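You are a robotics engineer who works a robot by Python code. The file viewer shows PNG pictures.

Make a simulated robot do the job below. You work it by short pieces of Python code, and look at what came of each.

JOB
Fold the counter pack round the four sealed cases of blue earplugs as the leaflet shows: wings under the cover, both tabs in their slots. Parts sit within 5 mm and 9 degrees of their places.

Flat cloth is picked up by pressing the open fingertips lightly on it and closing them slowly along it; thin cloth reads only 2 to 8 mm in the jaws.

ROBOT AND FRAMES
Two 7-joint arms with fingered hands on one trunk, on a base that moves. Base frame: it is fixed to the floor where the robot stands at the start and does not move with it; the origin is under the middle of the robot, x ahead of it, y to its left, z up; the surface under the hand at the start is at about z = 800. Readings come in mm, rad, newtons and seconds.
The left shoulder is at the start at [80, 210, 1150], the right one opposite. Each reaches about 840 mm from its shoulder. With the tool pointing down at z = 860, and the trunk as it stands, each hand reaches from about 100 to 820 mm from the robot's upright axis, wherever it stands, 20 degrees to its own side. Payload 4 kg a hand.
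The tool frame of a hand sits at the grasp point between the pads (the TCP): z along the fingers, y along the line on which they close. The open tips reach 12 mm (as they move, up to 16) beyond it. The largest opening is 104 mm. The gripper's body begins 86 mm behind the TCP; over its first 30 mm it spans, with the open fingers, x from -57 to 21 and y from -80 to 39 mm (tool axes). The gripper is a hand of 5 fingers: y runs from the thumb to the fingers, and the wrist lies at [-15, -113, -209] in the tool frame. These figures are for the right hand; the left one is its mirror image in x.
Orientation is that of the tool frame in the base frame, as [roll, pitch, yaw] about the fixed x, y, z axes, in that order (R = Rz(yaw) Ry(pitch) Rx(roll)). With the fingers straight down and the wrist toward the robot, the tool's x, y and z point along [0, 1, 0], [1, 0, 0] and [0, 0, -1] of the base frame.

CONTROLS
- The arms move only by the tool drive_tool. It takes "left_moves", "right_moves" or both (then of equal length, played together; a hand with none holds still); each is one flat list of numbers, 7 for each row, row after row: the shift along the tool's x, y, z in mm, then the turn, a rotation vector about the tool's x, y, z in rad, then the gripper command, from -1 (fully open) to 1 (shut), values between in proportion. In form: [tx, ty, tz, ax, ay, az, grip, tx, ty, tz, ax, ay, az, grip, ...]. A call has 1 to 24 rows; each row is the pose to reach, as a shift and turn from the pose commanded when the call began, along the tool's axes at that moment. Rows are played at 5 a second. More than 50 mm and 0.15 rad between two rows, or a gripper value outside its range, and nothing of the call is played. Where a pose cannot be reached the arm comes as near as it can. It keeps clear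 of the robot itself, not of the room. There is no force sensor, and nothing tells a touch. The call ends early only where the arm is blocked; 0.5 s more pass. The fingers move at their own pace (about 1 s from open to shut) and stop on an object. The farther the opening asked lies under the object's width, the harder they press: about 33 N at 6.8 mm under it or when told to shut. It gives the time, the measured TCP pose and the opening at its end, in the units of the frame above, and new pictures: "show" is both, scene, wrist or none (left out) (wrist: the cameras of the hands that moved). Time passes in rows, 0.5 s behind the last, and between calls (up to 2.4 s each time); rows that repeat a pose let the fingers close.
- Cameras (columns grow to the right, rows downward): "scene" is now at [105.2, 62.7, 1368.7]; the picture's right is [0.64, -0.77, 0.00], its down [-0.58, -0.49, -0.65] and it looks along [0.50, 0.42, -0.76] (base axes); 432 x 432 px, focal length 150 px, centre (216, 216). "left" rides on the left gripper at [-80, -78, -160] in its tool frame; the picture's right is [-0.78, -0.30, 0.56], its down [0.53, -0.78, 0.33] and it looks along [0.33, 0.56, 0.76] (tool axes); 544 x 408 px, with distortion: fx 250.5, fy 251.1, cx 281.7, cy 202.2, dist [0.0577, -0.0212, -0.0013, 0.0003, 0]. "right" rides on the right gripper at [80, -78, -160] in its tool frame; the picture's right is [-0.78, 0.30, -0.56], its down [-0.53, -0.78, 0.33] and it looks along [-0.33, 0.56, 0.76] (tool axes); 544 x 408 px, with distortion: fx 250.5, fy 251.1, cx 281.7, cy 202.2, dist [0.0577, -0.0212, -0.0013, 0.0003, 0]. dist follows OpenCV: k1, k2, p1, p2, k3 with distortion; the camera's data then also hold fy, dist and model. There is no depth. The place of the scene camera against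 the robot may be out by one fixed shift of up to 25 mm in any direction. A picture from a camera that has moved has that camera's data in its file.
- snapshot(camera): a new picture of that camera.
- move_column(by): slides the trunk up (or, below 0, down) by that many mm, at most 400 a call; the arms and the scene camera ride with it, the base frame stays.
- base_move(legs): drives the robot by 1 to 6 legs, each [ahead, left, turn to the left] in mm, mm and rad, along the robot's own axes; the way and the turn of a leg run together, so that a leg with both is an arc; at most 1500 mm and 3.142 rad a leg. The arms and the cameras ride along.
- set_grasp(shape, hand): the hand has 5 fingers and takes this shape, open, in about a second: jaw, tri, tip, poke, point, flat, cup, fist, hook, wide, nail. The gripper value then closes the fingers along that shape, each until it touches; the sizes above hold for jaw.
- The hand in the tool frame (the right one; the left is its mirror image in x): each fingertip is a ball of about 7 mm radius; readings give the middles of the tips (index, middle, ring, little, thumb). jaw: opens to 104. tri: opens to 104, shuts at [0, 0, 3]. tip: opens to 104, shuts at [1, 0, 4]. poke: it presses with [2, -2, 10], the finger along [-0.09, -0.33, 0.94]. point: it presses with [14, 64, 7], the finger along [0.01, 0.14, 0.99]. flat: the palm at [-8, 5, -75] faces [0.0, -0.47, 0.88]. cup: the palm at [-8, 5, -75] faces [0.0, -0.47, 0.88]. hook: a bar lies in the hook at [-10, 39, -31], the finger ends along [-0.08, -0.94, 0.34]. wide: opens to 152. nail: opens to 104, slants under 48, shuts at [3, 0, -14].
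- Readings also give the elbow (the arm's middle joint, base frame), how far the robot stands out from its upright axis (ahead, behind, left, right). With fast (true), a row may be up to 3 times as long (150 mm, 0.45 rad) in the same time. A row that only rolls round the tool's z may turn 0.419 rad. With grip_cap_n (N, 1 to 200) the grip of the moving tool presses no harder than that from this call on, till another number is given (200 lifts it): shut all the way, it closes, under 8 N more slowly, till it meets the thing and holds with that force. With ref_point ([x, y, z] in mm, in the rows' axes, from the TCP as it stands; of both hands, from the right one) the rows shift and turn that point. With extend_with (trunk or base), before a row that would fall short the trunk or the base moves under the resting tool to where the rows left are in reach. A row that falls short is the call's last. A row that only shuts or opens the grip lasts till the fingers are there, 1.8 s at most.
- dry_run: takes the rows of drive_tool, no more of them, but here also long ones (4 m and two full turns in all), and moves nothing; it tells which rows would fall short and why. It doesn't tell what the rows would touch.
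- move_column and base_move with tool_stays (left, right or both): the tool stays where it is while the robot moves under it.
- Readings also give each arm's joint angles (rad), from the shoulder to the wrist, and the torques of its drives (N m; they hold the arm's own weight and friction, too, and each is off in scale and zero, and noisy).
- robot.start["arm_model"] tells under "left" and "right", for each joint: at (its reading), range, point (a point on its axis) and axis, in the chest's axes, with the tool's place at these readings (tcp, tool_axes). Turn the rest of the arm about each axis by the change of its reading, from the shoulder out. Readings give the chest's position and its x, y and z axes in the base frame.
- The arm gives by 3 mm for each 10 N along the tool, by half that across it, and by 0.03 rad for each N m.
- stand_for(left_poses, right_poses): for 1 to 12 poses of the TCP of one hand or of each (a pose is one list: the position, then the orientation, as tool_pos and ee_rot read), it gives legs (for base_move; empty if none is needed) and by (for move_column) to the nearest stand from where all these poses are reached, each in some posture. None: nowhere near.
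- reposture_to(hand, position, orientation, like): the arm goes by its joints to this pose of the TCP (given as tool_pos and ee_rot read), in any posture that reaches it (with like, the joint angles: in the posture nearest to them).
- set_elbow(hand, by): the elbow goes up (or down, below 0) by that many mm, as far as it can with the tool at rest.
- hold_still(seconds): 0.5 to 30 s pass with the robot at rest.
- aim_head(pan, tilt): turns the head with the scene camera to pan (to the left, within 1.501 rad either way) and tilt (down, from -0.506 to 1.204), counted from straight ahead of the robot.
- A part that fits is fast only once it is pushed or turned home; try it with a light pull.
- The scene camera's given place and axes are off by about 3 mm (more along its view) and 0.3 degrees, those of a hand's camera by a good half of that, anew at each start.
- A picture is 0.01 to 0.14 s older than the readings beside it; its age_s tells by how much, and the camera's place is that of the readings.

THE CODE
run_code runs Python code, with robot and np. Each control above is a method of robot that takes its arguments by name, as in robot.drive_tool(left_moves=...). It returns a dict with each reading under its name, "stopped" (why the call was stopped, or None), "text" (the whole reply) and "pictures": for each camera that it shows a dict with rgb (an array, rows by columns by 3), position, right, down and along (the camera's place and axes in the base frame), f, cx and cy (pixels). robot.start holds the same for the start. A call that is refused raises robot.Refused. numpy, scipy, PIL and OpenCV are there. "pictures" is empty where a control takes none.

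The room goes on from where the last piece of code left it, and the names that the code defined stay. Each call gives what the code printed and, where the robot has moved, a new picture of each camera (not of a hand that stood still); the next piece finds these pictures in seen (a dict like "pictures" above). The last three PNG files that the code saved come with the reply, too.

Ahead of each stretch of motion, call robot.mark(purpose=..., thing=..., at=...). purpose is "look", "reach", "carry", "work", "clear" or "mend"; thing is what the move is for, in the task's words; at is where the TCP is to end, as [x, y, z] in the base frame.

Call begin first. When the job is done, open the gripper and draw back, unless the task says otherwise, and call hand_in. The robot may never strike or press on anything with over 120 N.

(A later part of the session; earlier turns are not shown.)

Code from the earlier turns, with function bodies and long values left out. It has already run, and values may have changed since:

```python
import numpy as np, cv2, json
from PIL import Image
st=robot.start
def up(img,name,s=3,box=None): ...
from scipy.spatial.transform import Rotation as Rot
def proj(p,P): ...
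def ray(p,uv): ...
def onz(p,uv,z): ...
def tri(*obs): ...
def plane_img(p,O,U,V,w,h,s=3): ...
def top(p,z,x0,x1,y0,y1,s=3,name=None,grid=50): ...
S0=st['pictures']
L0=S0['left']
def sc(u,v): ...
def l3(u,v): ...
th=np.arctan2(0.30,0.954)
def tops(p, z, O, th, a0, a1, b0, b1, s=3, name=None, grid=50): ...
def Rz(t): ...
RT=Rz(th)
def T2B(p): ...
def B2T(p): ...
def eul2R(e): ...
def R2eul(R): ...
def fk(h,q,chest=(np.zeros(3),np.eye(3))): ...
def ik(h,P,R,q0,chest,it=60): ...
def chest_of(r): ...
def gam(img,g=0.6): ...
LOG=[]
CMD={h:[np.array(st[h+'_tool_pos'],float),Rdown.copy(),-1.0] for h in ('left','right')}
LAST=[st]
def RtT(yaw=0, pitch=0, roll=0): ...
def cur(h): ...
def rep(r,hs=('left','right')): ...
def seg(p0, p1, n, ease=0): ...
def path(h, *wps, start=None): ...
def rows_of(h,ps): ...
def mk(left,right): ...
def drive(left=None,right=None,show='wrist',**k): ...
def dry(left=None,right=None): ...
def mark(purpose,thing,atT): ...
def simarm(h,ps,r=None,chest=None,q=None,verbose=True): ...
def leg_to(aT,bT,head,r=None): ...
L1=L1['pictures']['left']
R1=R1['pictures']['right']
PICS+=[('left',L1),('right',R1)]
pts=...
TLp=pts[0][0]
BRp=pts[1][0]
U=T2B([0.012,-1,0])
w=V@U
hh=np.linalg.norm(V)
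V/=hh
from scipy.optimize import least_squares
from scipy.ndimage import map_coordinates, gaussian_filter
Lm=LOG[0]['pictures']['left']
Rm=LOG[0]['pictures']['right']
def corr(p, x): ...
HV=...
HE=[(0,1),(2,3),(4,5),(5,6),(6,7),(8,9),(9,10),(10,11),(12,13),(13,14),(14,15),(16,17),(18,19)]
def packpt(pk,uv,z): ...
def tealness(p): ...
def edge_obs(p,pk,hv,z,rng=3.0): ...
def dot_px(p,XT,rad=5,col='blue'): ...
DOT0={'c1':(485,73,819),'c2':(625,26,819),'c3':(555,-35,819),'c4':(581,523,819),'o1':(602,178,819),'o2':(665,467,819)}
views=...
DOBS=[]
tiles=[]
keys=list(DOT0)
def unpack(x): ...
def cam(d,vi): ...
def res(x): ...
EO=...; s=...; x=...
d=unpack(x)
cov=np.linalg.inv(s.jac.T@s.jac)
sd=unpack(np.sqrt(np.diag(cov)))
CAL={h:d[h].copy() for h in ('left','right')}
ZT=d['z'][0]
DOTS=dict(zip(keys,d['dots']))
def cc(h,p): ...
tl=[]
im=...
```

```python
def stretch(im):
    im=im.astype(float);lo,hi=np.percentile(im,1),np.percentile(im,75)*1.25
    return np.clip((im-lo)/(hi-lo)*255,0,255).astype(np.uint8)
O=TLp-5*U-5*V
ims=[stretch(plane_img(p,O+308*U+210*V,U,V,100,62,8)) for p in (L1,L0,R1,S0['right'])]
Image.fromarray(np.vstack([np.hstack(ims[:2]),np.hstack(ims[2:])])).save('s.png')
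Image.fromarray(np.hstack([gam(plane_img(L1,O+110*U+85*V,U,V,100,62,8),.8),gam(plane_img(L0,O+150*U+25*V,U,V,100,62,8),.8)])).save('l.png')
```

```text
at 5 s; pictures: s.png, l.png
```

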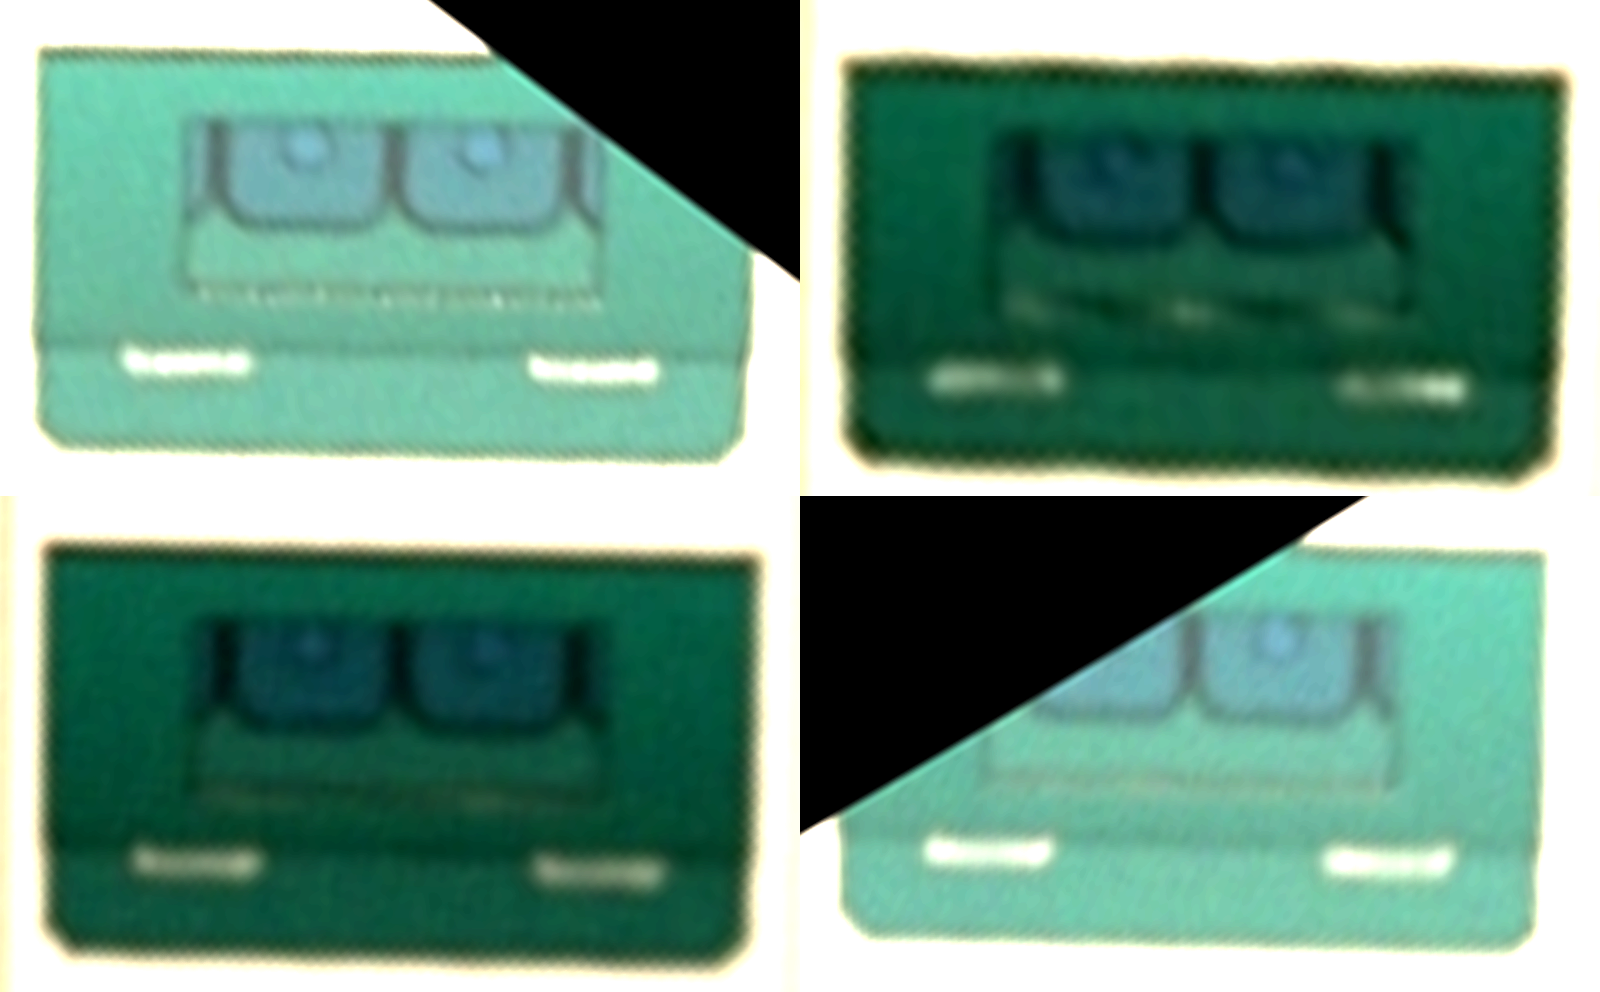

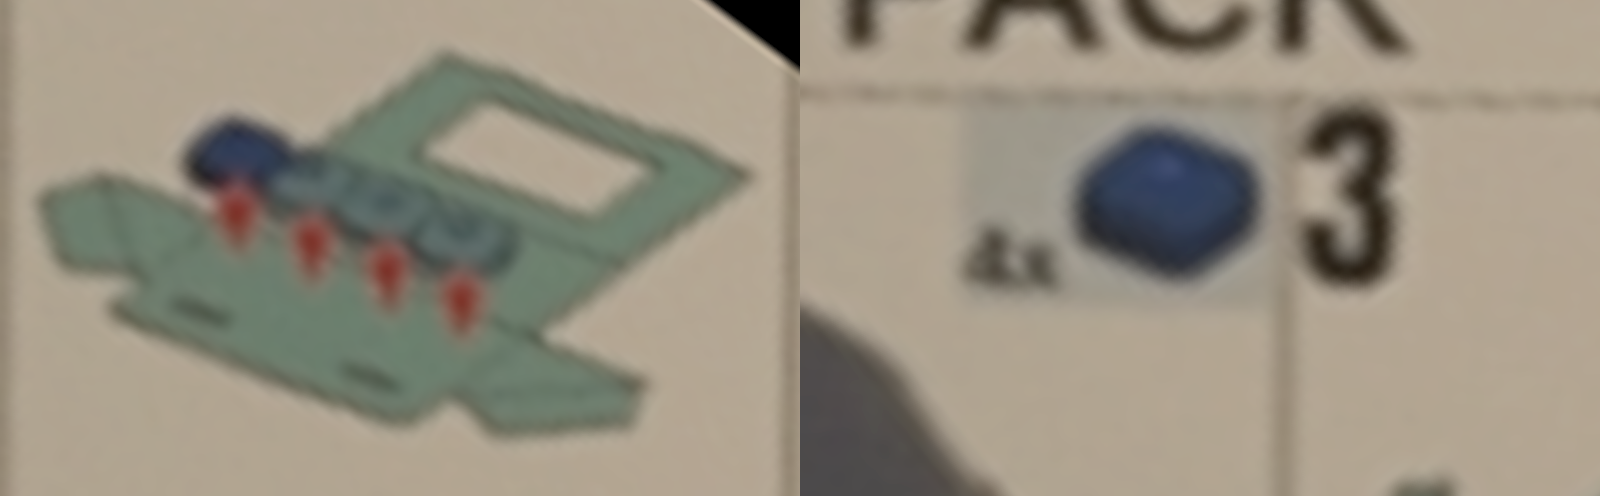

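```python
L1c=cc('left',L1)
print('door foot',B2T(onz(L1c,l3(1030,1075),0)),B2T(onz(L1c,l3(1075,1220),0)))
mark('reach','cases of blue earplugs',[486,74,812])
r=rep(robot.set_grasp(shape='tri',hand='right'),['right']);print(r['right_fingertips'])
r=rep(robot.set_grasp(shape='tri',hand='left'),['left']);print(r['left_fingertips'])
def family(h,P,R,r=None,n=14,step=0.12):
    r=r or LAST[0];ch=chest_of(r);q0,e=ik(h,RT@np.asarray(P,float),RT@R,r[h+'_joint angles'],ch,200);out=[]
    for sg in(-1,1):
        q=q0.copy();o=[]
        for k in range(n):
            p,Rt,pts,ax=fk(h,q,ch);J=np.r_[np.cross(ax,p-pts).T,200*ax.T];nv=np.linalg.svd(J)[2][-1]
            if k==0: nv*=np.sign(nv[2])*sg
            else: nv*=np.sign(nv@prev)
            prev=nv;q2,e=ik(h,RT@np.asarray(P,float),RT@R,q+nv*step,ch)
            if e>0.5 or np.abs(q2-q).max()<0.02: break
            q=q2;o.append(q)
        out=o[::-1]+[q0] if sg<0 else out+o
    return [(q,B2T(fk(h,q,ch)[2][3])) for q in out]
F=family('left',[581,523,865],RtT(-9),step=0.2,n=8)
for i,(q,e) in enumerate(F): print(i,q,e.round())
```

```text
door foot [389.13 829.46   0.  ] [230.41 827.69   0.  ]
t 5.6 stopped None
right T [529.3   25.07 948.1 ] meas-cmd [ 0.06  0.19 -0.8 ] rot [-2.15  1.39  3.2 ] gap 101.9 elbowT [272.  20. 896.] q [-0.74  0.62  0.52  2.1  -0.45 -1.94 -0.11]
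[[9.3, 57.0, 2.6], [-9.5, 59.0, 4.2], [-25.0, -7.1, -53.3], [-37.3, -8.8, -56.6], [-0.3, -59.0, 2.4]]
t 6.5 stopped None
left T [ 501.54  409.51 1020.9 ] meas-cmd [ 0.75 -1.6   0.2 ] rot [-2.35  3.38  3.2 ] gap 102.2 elbowT [ 225.  577. 1038.] q [ 1.08  1.23 -0.95  2.02  1.03 -1.76  0.6 ]
[[-8.8, 57.6, 3.5], [9.6, 58.8, 3.5], [25.5, -6.5, -53.3], [35.0, -9.5, -57.3], [-0.7, -59.5, 1.6]]
0 [ 1.17  1.7  -2.01  1.44  1.85 -0.51 -0.12] [ 202.  601. 1199.]
1 [ 1.2   1.62 -1.92  1.44  1.73 -0.59 -0.08] [ 192.  606. 1174.]
2 [ 1.23  1.54 -1.81  1.44  1.61 -0.68 -0.07] [ 184.  608. 1147.]
3 [ 1.25  1.45 -1.71  1.44  1.51 -0.77 -0.07] [ 178.  607. 1117.]
4 [ 1.26  1.35 -1.6   1.44  1.41 -0.87 -0.08] [ 175.  603. 1087.]
5 [ 1.25  1.26 -1.49  1.44  1.31 -0.96 -0.11] [ 174.  595. 1057.]
6 [ 1.24  1.16 -1.38  1.44  1.22 -1.05 -0.14] [ 175.  583. 1029.]
7 [ 1.21  1.07 -1.26  1.44  1.14 -1.14 -0.18] [ 180.  569. 1002.]
8 [ 1.17  0.99 -1.13  1.44  1.05 -1.22 -0.23] [186. 552. 979.]
9 [ 1.12  0.91 -1.01  1.44  0.97 -1.29 -0.28] [194. 535. 959.]
10 [ 1.06  0.84 -0.87  1.44  0.88 -1.36 -0.33] [204. 516. 943.]
11 [ 0.99  0.79 -0.73  1.44  0.81 -1.42 -0.38] [214. 498. 930.]
12 [ 0.9   0.74 -0.59  1.44  0.73 -1.47 -0.43] [225. 480. 920.]
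13 [ 0.82  0.71 -0.45  1.44  0.66 -1.51 -0.48] [236. 462. 912.]
14 [ 0.72  0.69 -0.3   1.44  0.58 -1.55 -0.54] [247. 445. 907.]
15 [ 0.63  0.67 -0.16  1.44  0.51 -1.58 -0.59] [258. 429. 905.]
16 [ 0.53  0.67 -0.01  1.44  0.44 -1.61 -0.65] [269. 412. 904.]
at 7 s; pictures: scene
```

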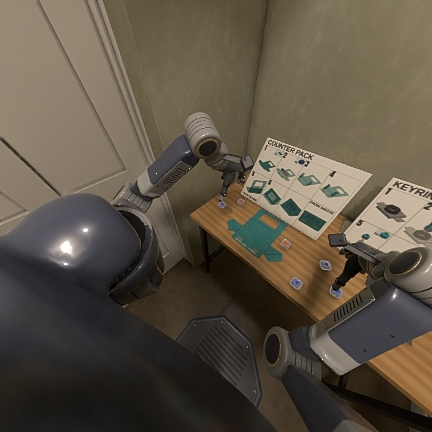

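```python
C1=seen['scene'];print(C1['position'],B2T(C1['position']))
up(gam(C1['rgb'],.7),'s.png',8,(120,170,280,310))
a=tops(dict(L1c,rgb=gam(L1c['rgb'])),0,[0,0],th,0,1000,0,1100,1.1,'l.png',100)
C1c=dict(C1,rgb=gam(C1['rgb']));C1c['position']=C1['position']+Rz(.403)@[-2,-23,0]
a=tops(C1c,0,[0,0],th,0,1000,0,1100,1.1,'r.png',100)
```

```text
[ 112.8  210.6 1369.1] [ 170.78  167.06 1369.1 ]
at 7 s; pictures: s.png, l.png, r.png
```

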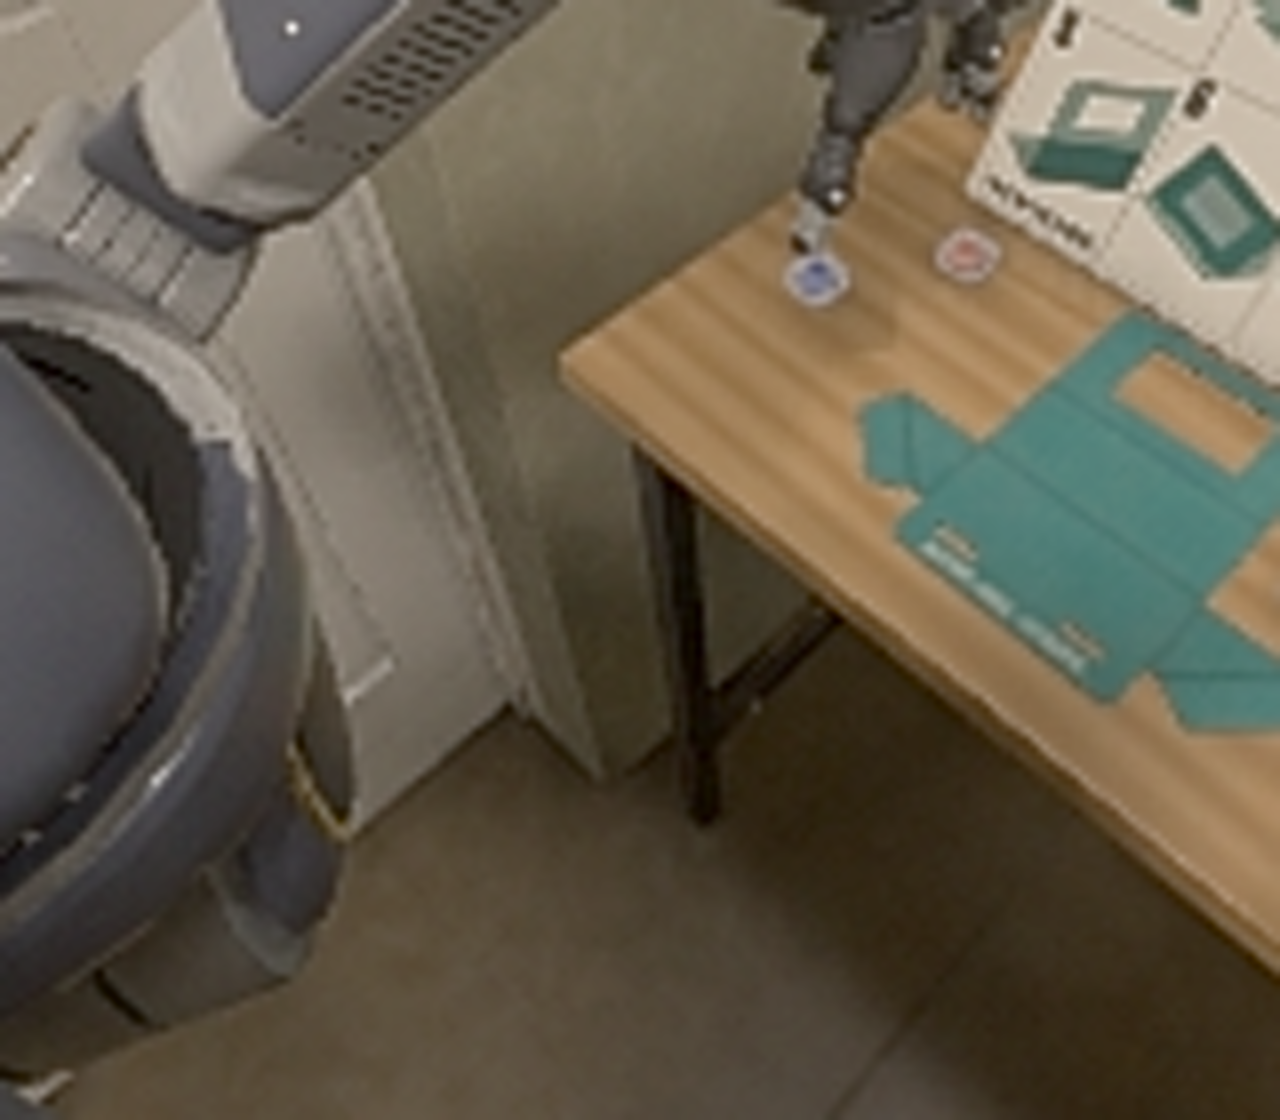

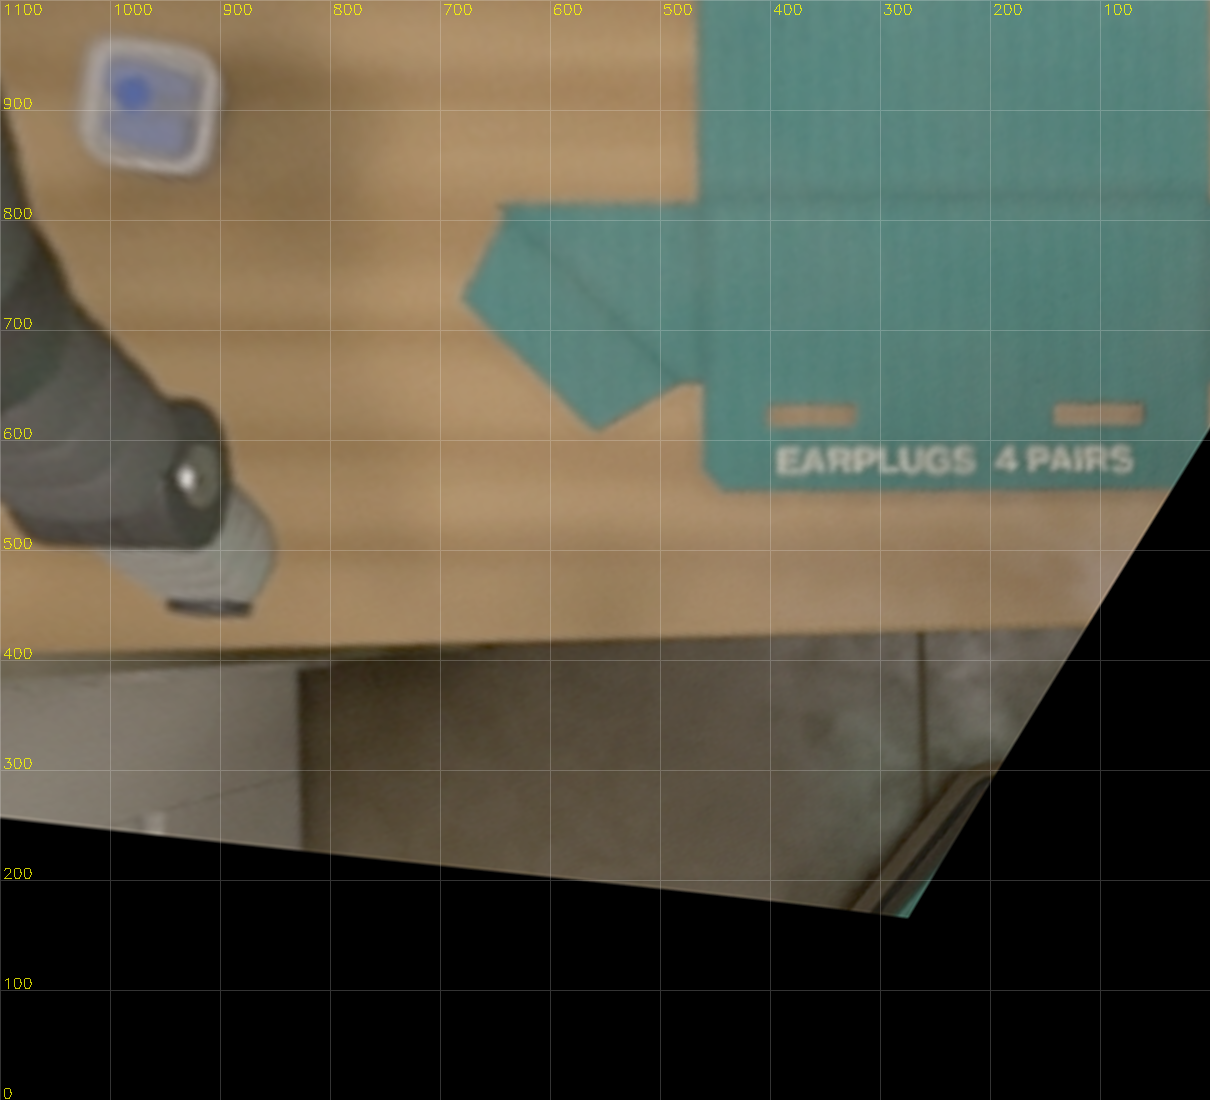

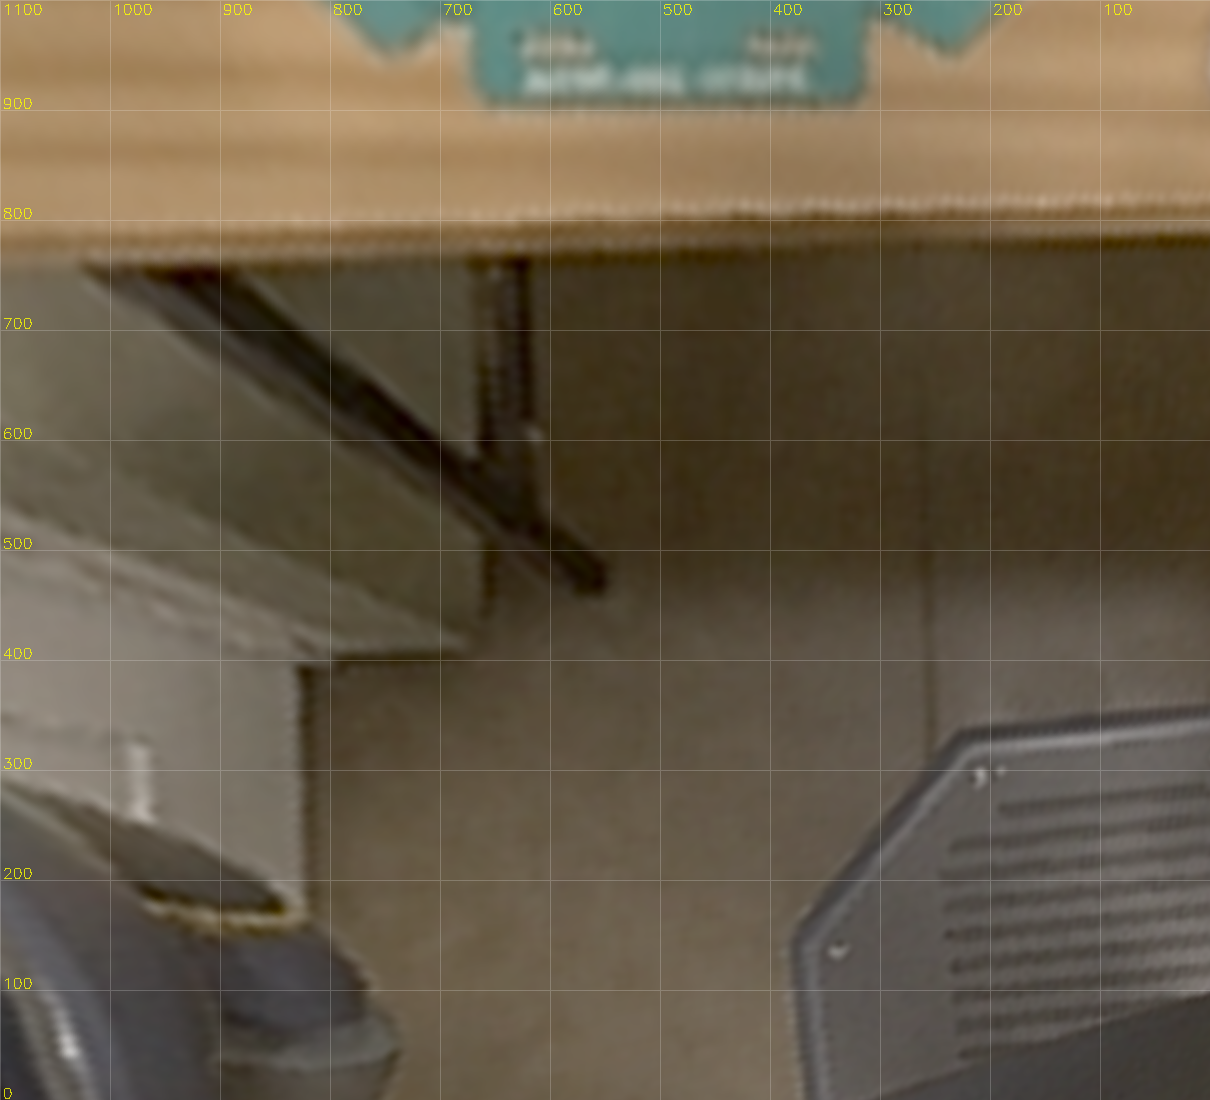

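```python
def G(gap,full=102.): return 1-2*gap/full
CMD['left'][0]=T2B([501.2,410.3,1020.8]);CMD['right'][0]=T2B([529.3,25.0,948.5])
pl=path('left',([581,525.5,858],RtT(-9),G(56),8,1))
pr=path('right',([486,74,858],RtT(-4),G(56),8,1))
simarm('left',pl[-1:]);simarm('right',pr[-1:])
mark('reach','cases of blue earplugs',[486,74,814])
r=drive(pl,pr)
print(r['left_fingertips'],r['right_fingertips'])
def tipsT(r,h): return np.array([B2T(v) for v in np.array(r[h+'_fingertips'])@eul2R(r[h+'_ee_rot']).T+r[h+'_tool_pos']])
tl=[]
for h,k in (('left','c4'),('right','c1')):
    p=cc(h,r['pictures'][h]);u=dot_px(p,[*DOTS[k],818.9],6);print(k,B2T(onz(p,u,818.9)),DOTS[k])
    tl.append(gam(tops(p,816,T2B([*DOTS[k],0]),th,-40,40,-40,40,8,grid=10),.7))
Image.fromarray(np.hstack(tl)).save('s.png')
```

```text
left 0 q [ 1.18  0.98 -1.14  1.43  1.05 -1.21 -0.24] err 0.0 elb [185. 551. 977.] wr [ 471.  558. 1067.]
right 0 q [-1.07  0.26  0.5   2.06 -0.54 -1.73  0.48] err 0.0 elb [189. -46. 857.] wr [ 372.   67. 1067.]
t 8.6 stopped None
left T [578.71 526.55 857.7 ] meas-cmd [-2.29  1.05 -0.3 ] rot [-1.28  4.84  9.6 ] gap 62.2 elbowT [181. 549. 974.] q [ 1.18  0.97 -1.13  1.44  1.03 -1.23 -0.23]
right T [486.57  71.53 858.8 ] meas-cmd [ 0.57 -2.47  0.8 ] rot [-6.16 -2.18  3.35] gap 68.6 elbowT [191. -46. 858.] q [-1.04  0.25  0.48  2.07 -0.53 -1.73  0.47]
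[[-7.9, 50.5, 5.2], [9.2, 30.8, 3.3], [24.6, -7.2, -56.6], [35.7, -7.9, -62.7], [-1.6, -28.6, 2.8]] [[8.4, 54.5, 4.2], [-8.7, 35.1, 4.0], [-24.7, -7.0, -54.9], [-36.2, -8.0, -62.4], [0.5, -37.7, 3.2]]
c4 [582.1 527.1 818.9] [581.06 525.53]
c1 [479.58  55.89 818.9 ] [486.02  74.05]
at 9 s; pictures: scene, right, left, s.png
```

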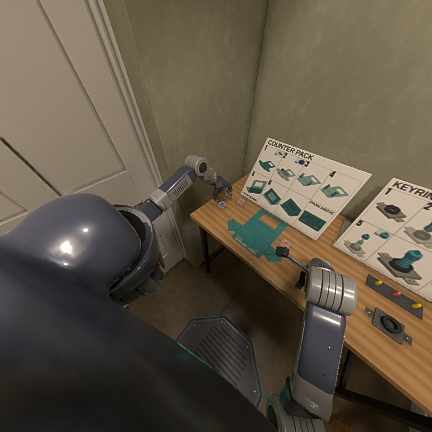

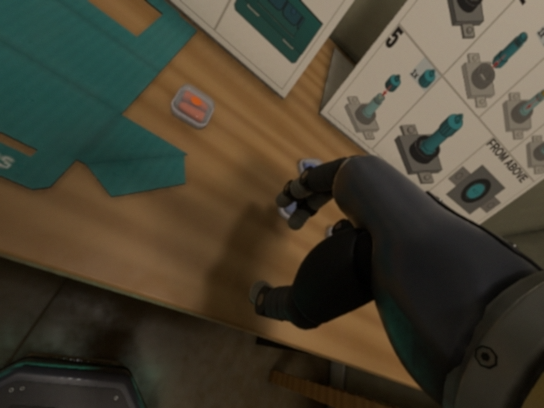

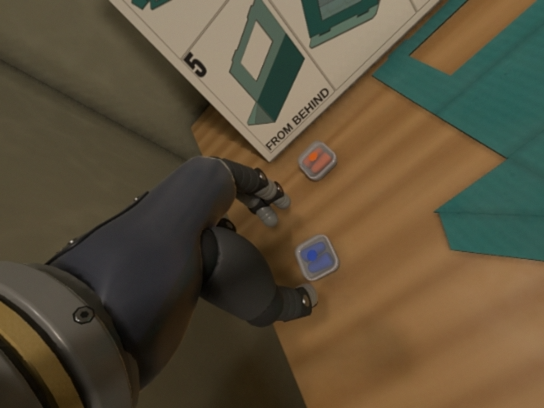

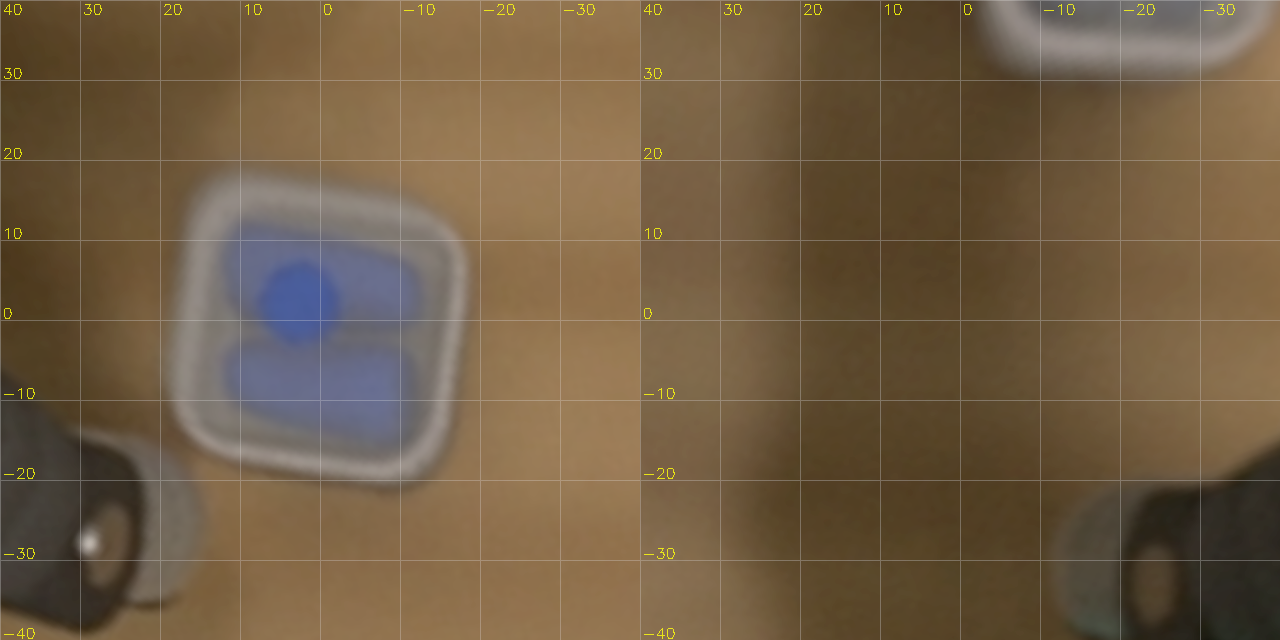

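```python
print(r['text'])
R2=robot.snapshot(camera='right')['pictures']['right'];PICS.append(('right',R2))
a=tops(dict(cc('right',R2),rgb=gam(R2['rgb'],.7)),803,[0,0],th,420,730,-100,360,3.5,'r.png',20)
up(gam(R2['rgb'],.6),'l.png',6,(200,130,400,340))
C2=seen['scene'];up(gam(C2['rgb'],.7),'s.png',8,(220,190,380,330))
```

```text
clock: 8.6
left_tool_pos: [394.1, 675.9, 857.7]
left_ee_rot: [-3.137, 0.002, 1.728]
left_finger_gap: 62.2
left_shape: tri
left_fingertips: [[-7.9, 50.5, 5.2], [9.2, 30.8, 3.3], [24.6, -7.2, -56.6], [35.7, -7.9, -62.7], [-1.6, -28.6, 2.8]]
left_joint angles: [1.176, 0.969, -1.126, 1.438, 1.031, -1.225, -0.234]
left_joint torques: [-1.39, 17.84, 4.27, 4.76, 0.16, 1.0, 0.07]
left_elbow: [7.9, 577.7, 973.9]
right_tool_pos: [442.7, 214.2, 858.8]
right_ee_rot: [3.139, 0.006, 1.809]
right_finger_gap: 68.6
right_shape: tri
right_fingertips: [[8.4, 54.5, 4.2], [-8.7, 35.1, 4.0], [-24.7, -7.0, -54.9], [-36.2, -8.0, -62.4], [0.5, -37.7, 3.2]]
right_joint angles: [-1.037, 0.253, 0.476, 2.07, -0.531, -1.731, 0.468]
right_joint torques: [0.63, 6.71, -0.21, 3.07, -0.39, 0.63, -0.06]
right_elbow: [195.6, 13.4, 857.9]
left joints allow a turn about the tool's z of: [1.745, -1.92]
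right joints allow a turn about the tool's z of: [3.142, -4.363]
trunk travel left (down, up): [-525.0, 315.0]
robot x, y, heading: [43.5, 112.9, 0.403]
stands out: [617.0, 270.0, 505.0, 297.0]
chest position: [42.9, 116.0, 1151.5]
chest axes: [[0.9187, 0.395, -0.0021], [-0.395, 0.9187, -0.0013], [0.0014, 0.0021, 1.0]]
head pan, tilt: [0.693, 0.86]
at 9 s; pictures: r.png, l.png, s.png
```

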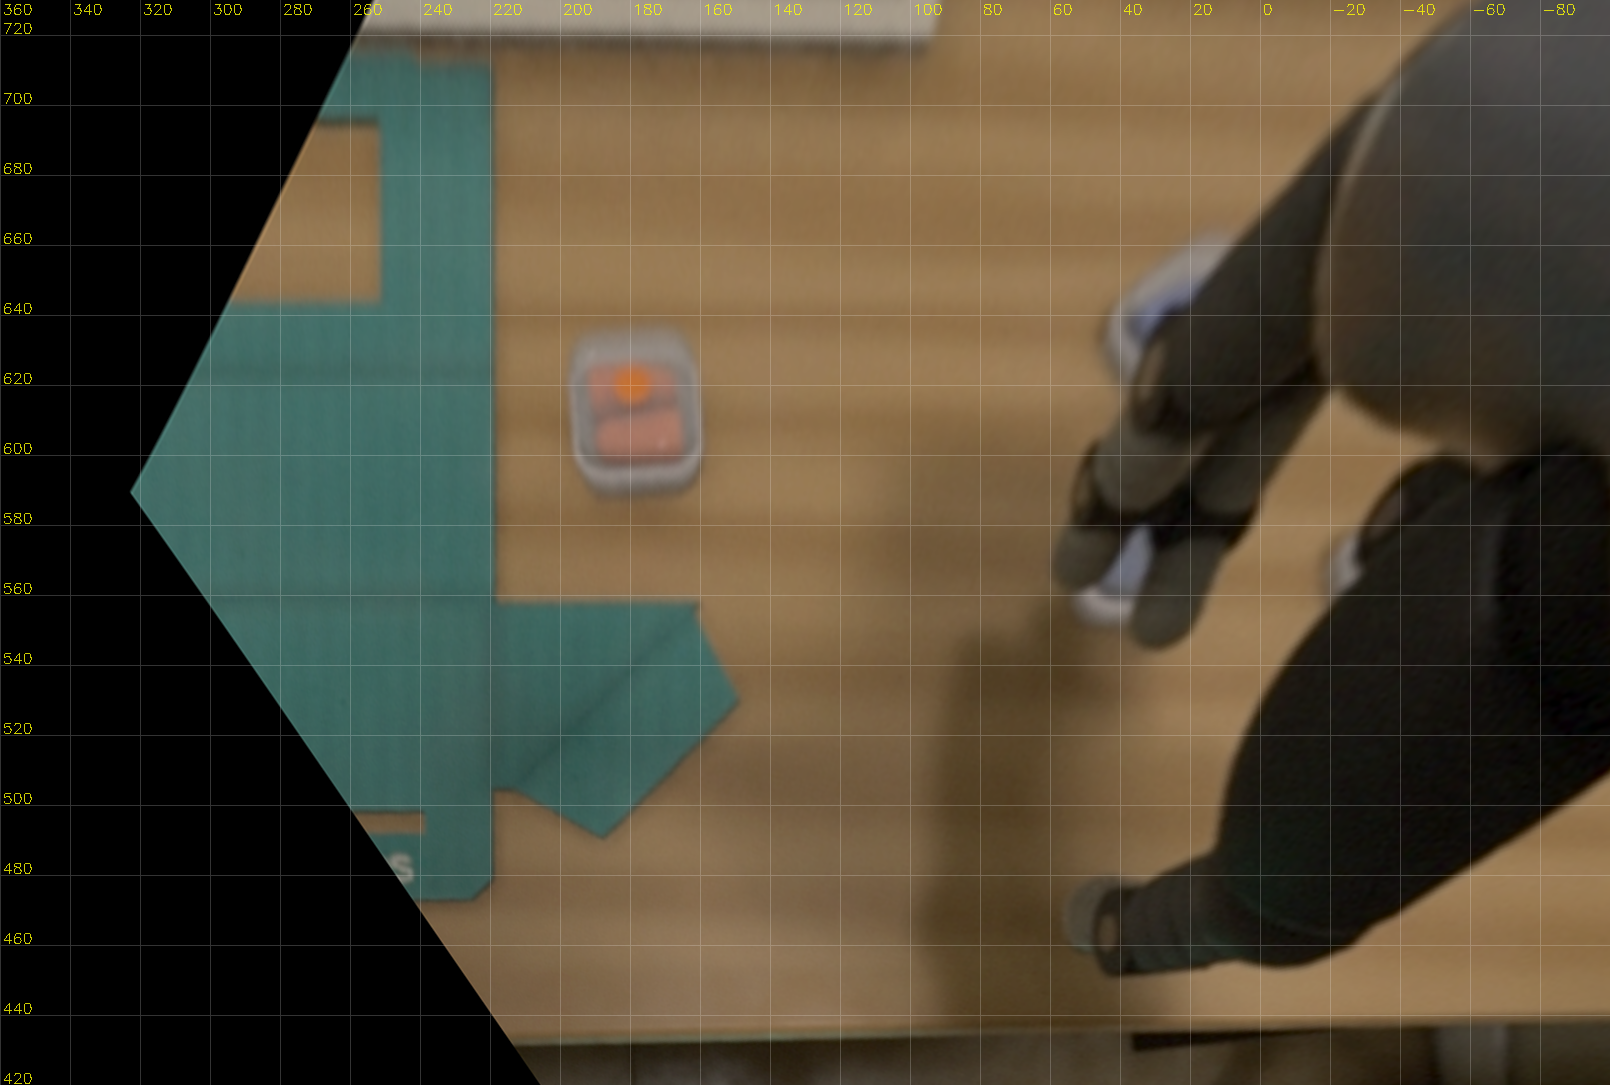

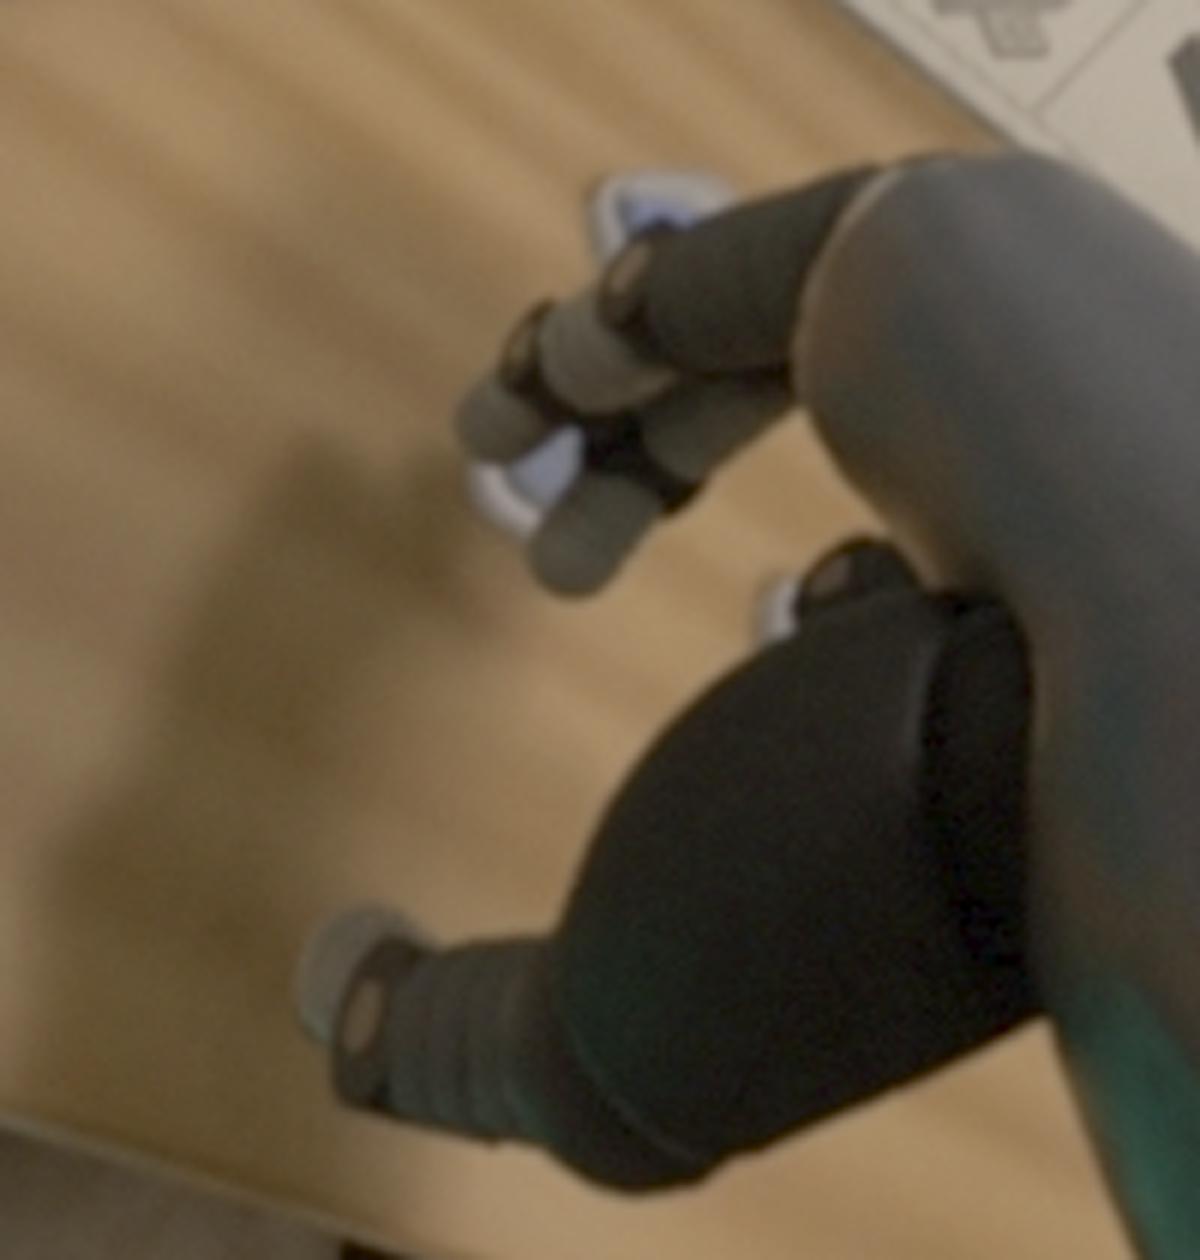

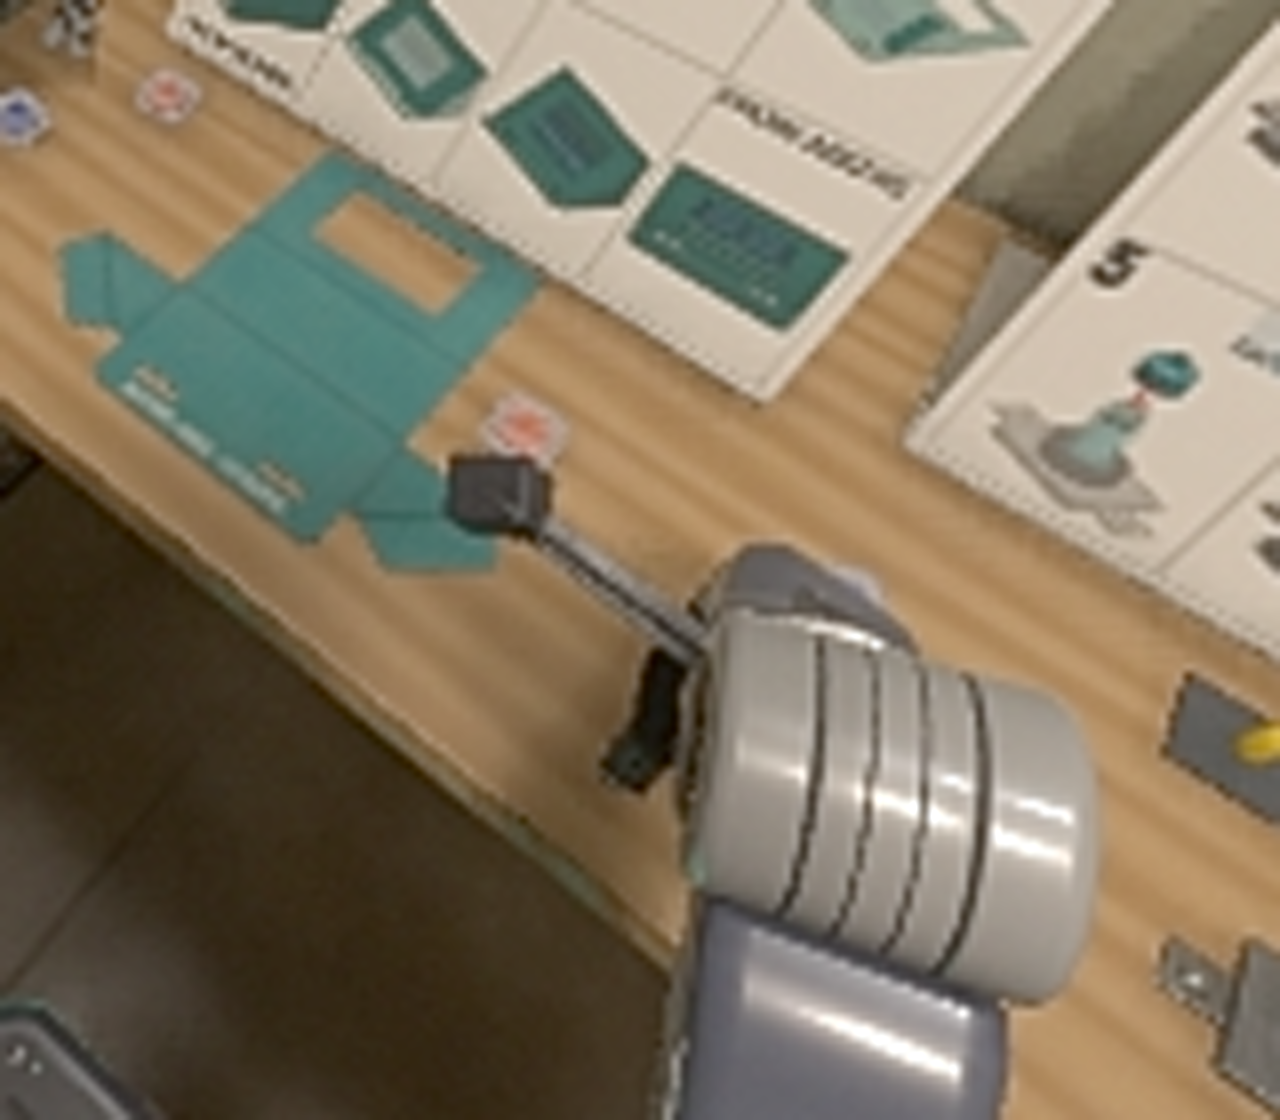

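```python
import re
def tips_now():
    t=robot.dry_run(left_moves=[0,0,0,0,0,0,CMD['left'][2]],right_moves=[0,0,0,0,0,0,CMD['right'][2]])['text'];o={}
    for h in('left','right'):
        m=re.search(h+r' fingertips.*?(\[\[.*?\]\])',t);o[h]=(np.array(json.loads(m.group(1)))-CMD[h][0])@CMD[h][1]
    return o
print(tips_now())
L2=robot.snapshot(camera='left');print(L2['text'],L2['taken']);L2=L2['pictures']['left']
up(gam(L2['rgb'],.6),'l.png',6,(180,130,380,340))
up(gam(C1['rgb'],.7),'s.png',8,(220,190,380,330))
```

```text
{'left': array([[ -8.25,  44.67,   6.  ],
       [  9.34,  35.16,   5.  ],
       [ 24.86,  -8.03, -54.  ],
       [ 36.04,  -8.39, -61.  ],
       [ -0.14, -37.02,   3.  ]]), 'right': array([[  7.18,  41.39,   3.  ],
       [ -9.86,  35.26,   3.  ],
       [-25.56,  -6.55, -56.  ],
       [-36.26,  -9.11, -63.  ],
       [ -1.35, -34.68,   2.  ]])}
taken
at 9 s; pictures: scene, l.png, s.png
```

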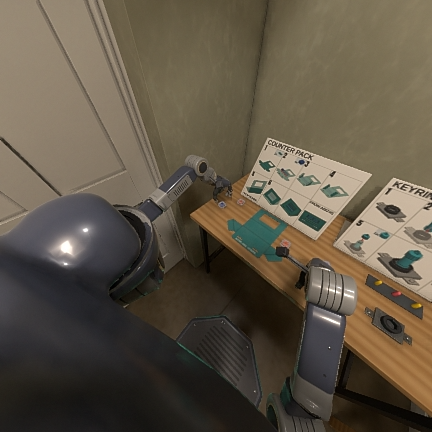

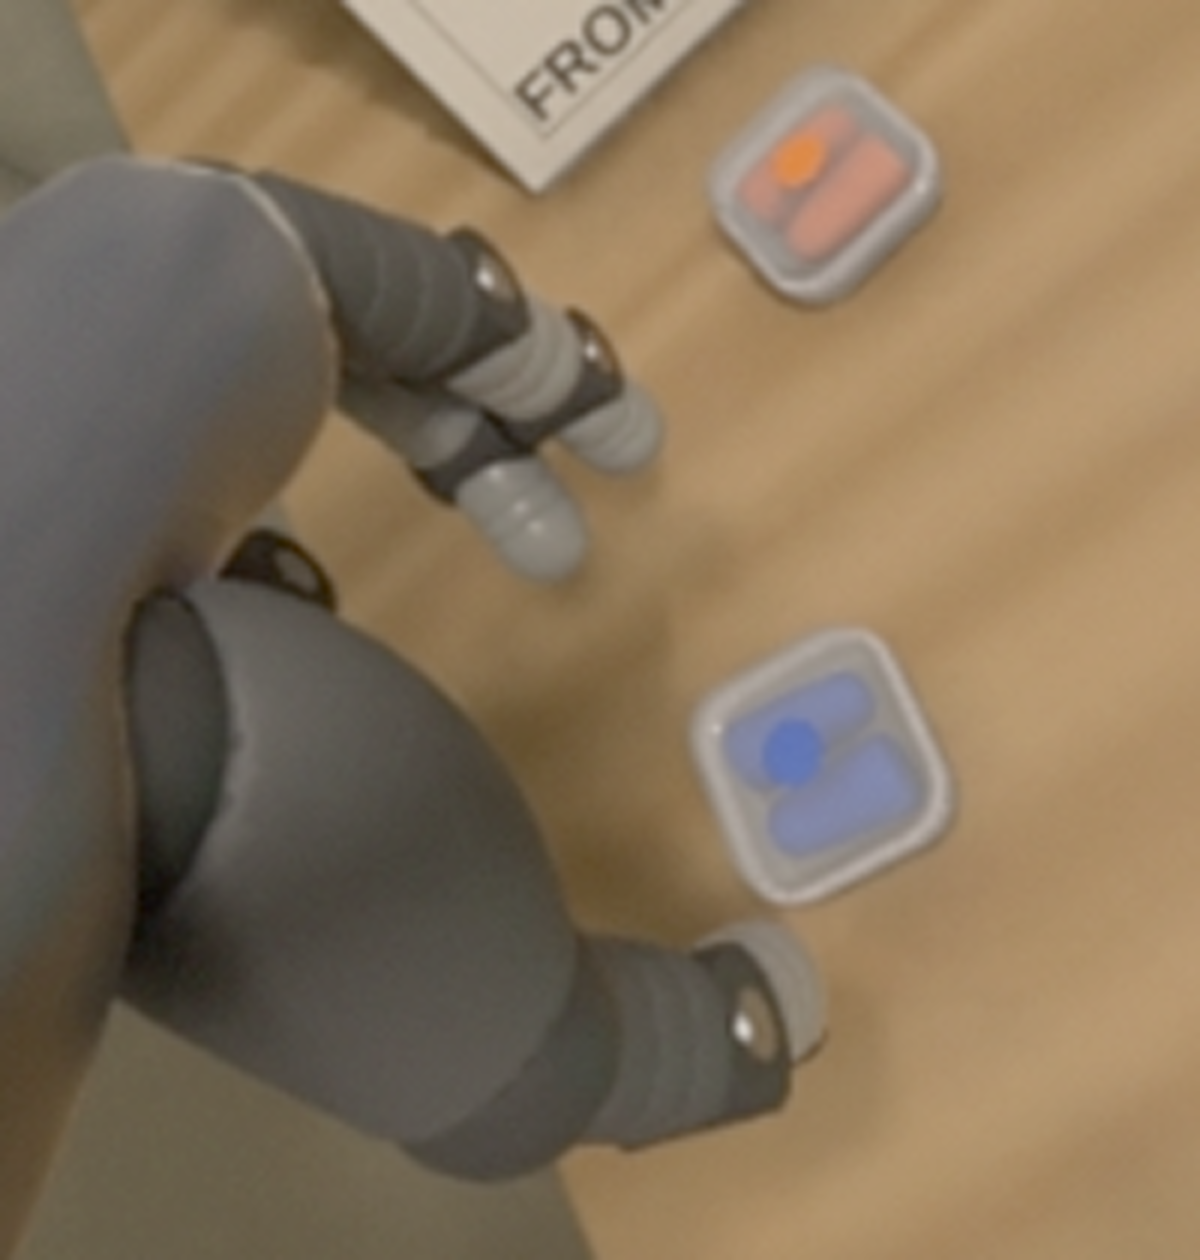

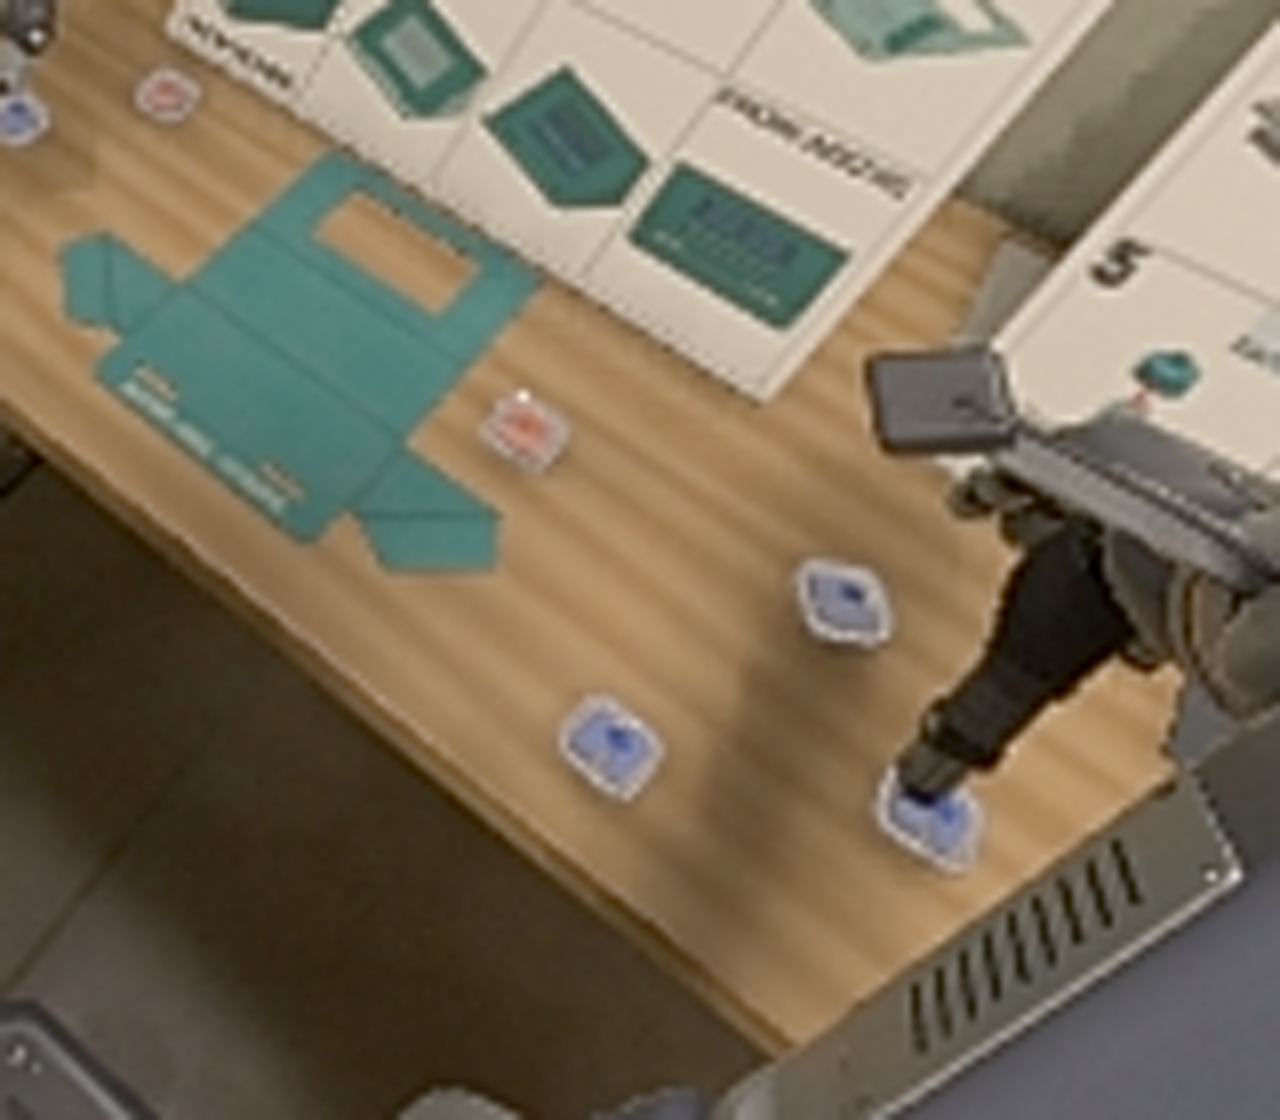

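```python
pl=path('left',([583,526,814.5],RtT(-9.3),None,5,2),(None,None,1.0,1))
pr=path('right',([556,-34,858],RtT(5.5),None,5,1))
mark('reach','cases of blue earplugs',[583,526,814.5])
r=drive(pl,pr,grip_cap_n=10)
print(r['left_fingertips'],r['right_fingertips'])
a=tops(dict(cc('right',r['pictures']['right']),rgb=gam(r['pictures']['right']['rgb'],.7)),816,[0,0],th,480,680,-100,120,6,'r.png',20)
up(gam(r['pictures']['left']['rgb'],.6),'l.png',6,(200,150,400,340))
```

```text
t 11.9 stopped None
left T [581.96 524.9  814.3 ] meas-cmd [-1.04 -1.1  -0.2 ] rot [-4.05  6.32  5.83] gap 30.4 elbowT [178. 537. 956.] q [ 1.18  0.89 -1.15  1.38  0.99 -1.15 -0.3 ]
right T [555.74 -35.86 858.7 ] meas-cmd [-0.26 -1.86  0.7 ] rot [-2.05  0.39  4.54] gap 57.3 elbowT [227. -41. 862.] q [-0.64  0.33  0.67  2.02 -0.16 -1.62 -0.13]
[[-9.0, 21.2, 3.8], [7.8, 21.4, 4.8], [24.5, -6.6, -58.1], [35.7, -7.9, -62.7], [-0.1, -24.6, 2.9]] [[8.0, 35.8, 4.5], [-9.0, 35.3, 3.7], [-24.7, -7.0, -54.9], [-36.2, -8.0, -62.4], [-0.1, -36.0, 3.2]]
at 12 s; pictures: scene, right, left, r.png, l.png
```

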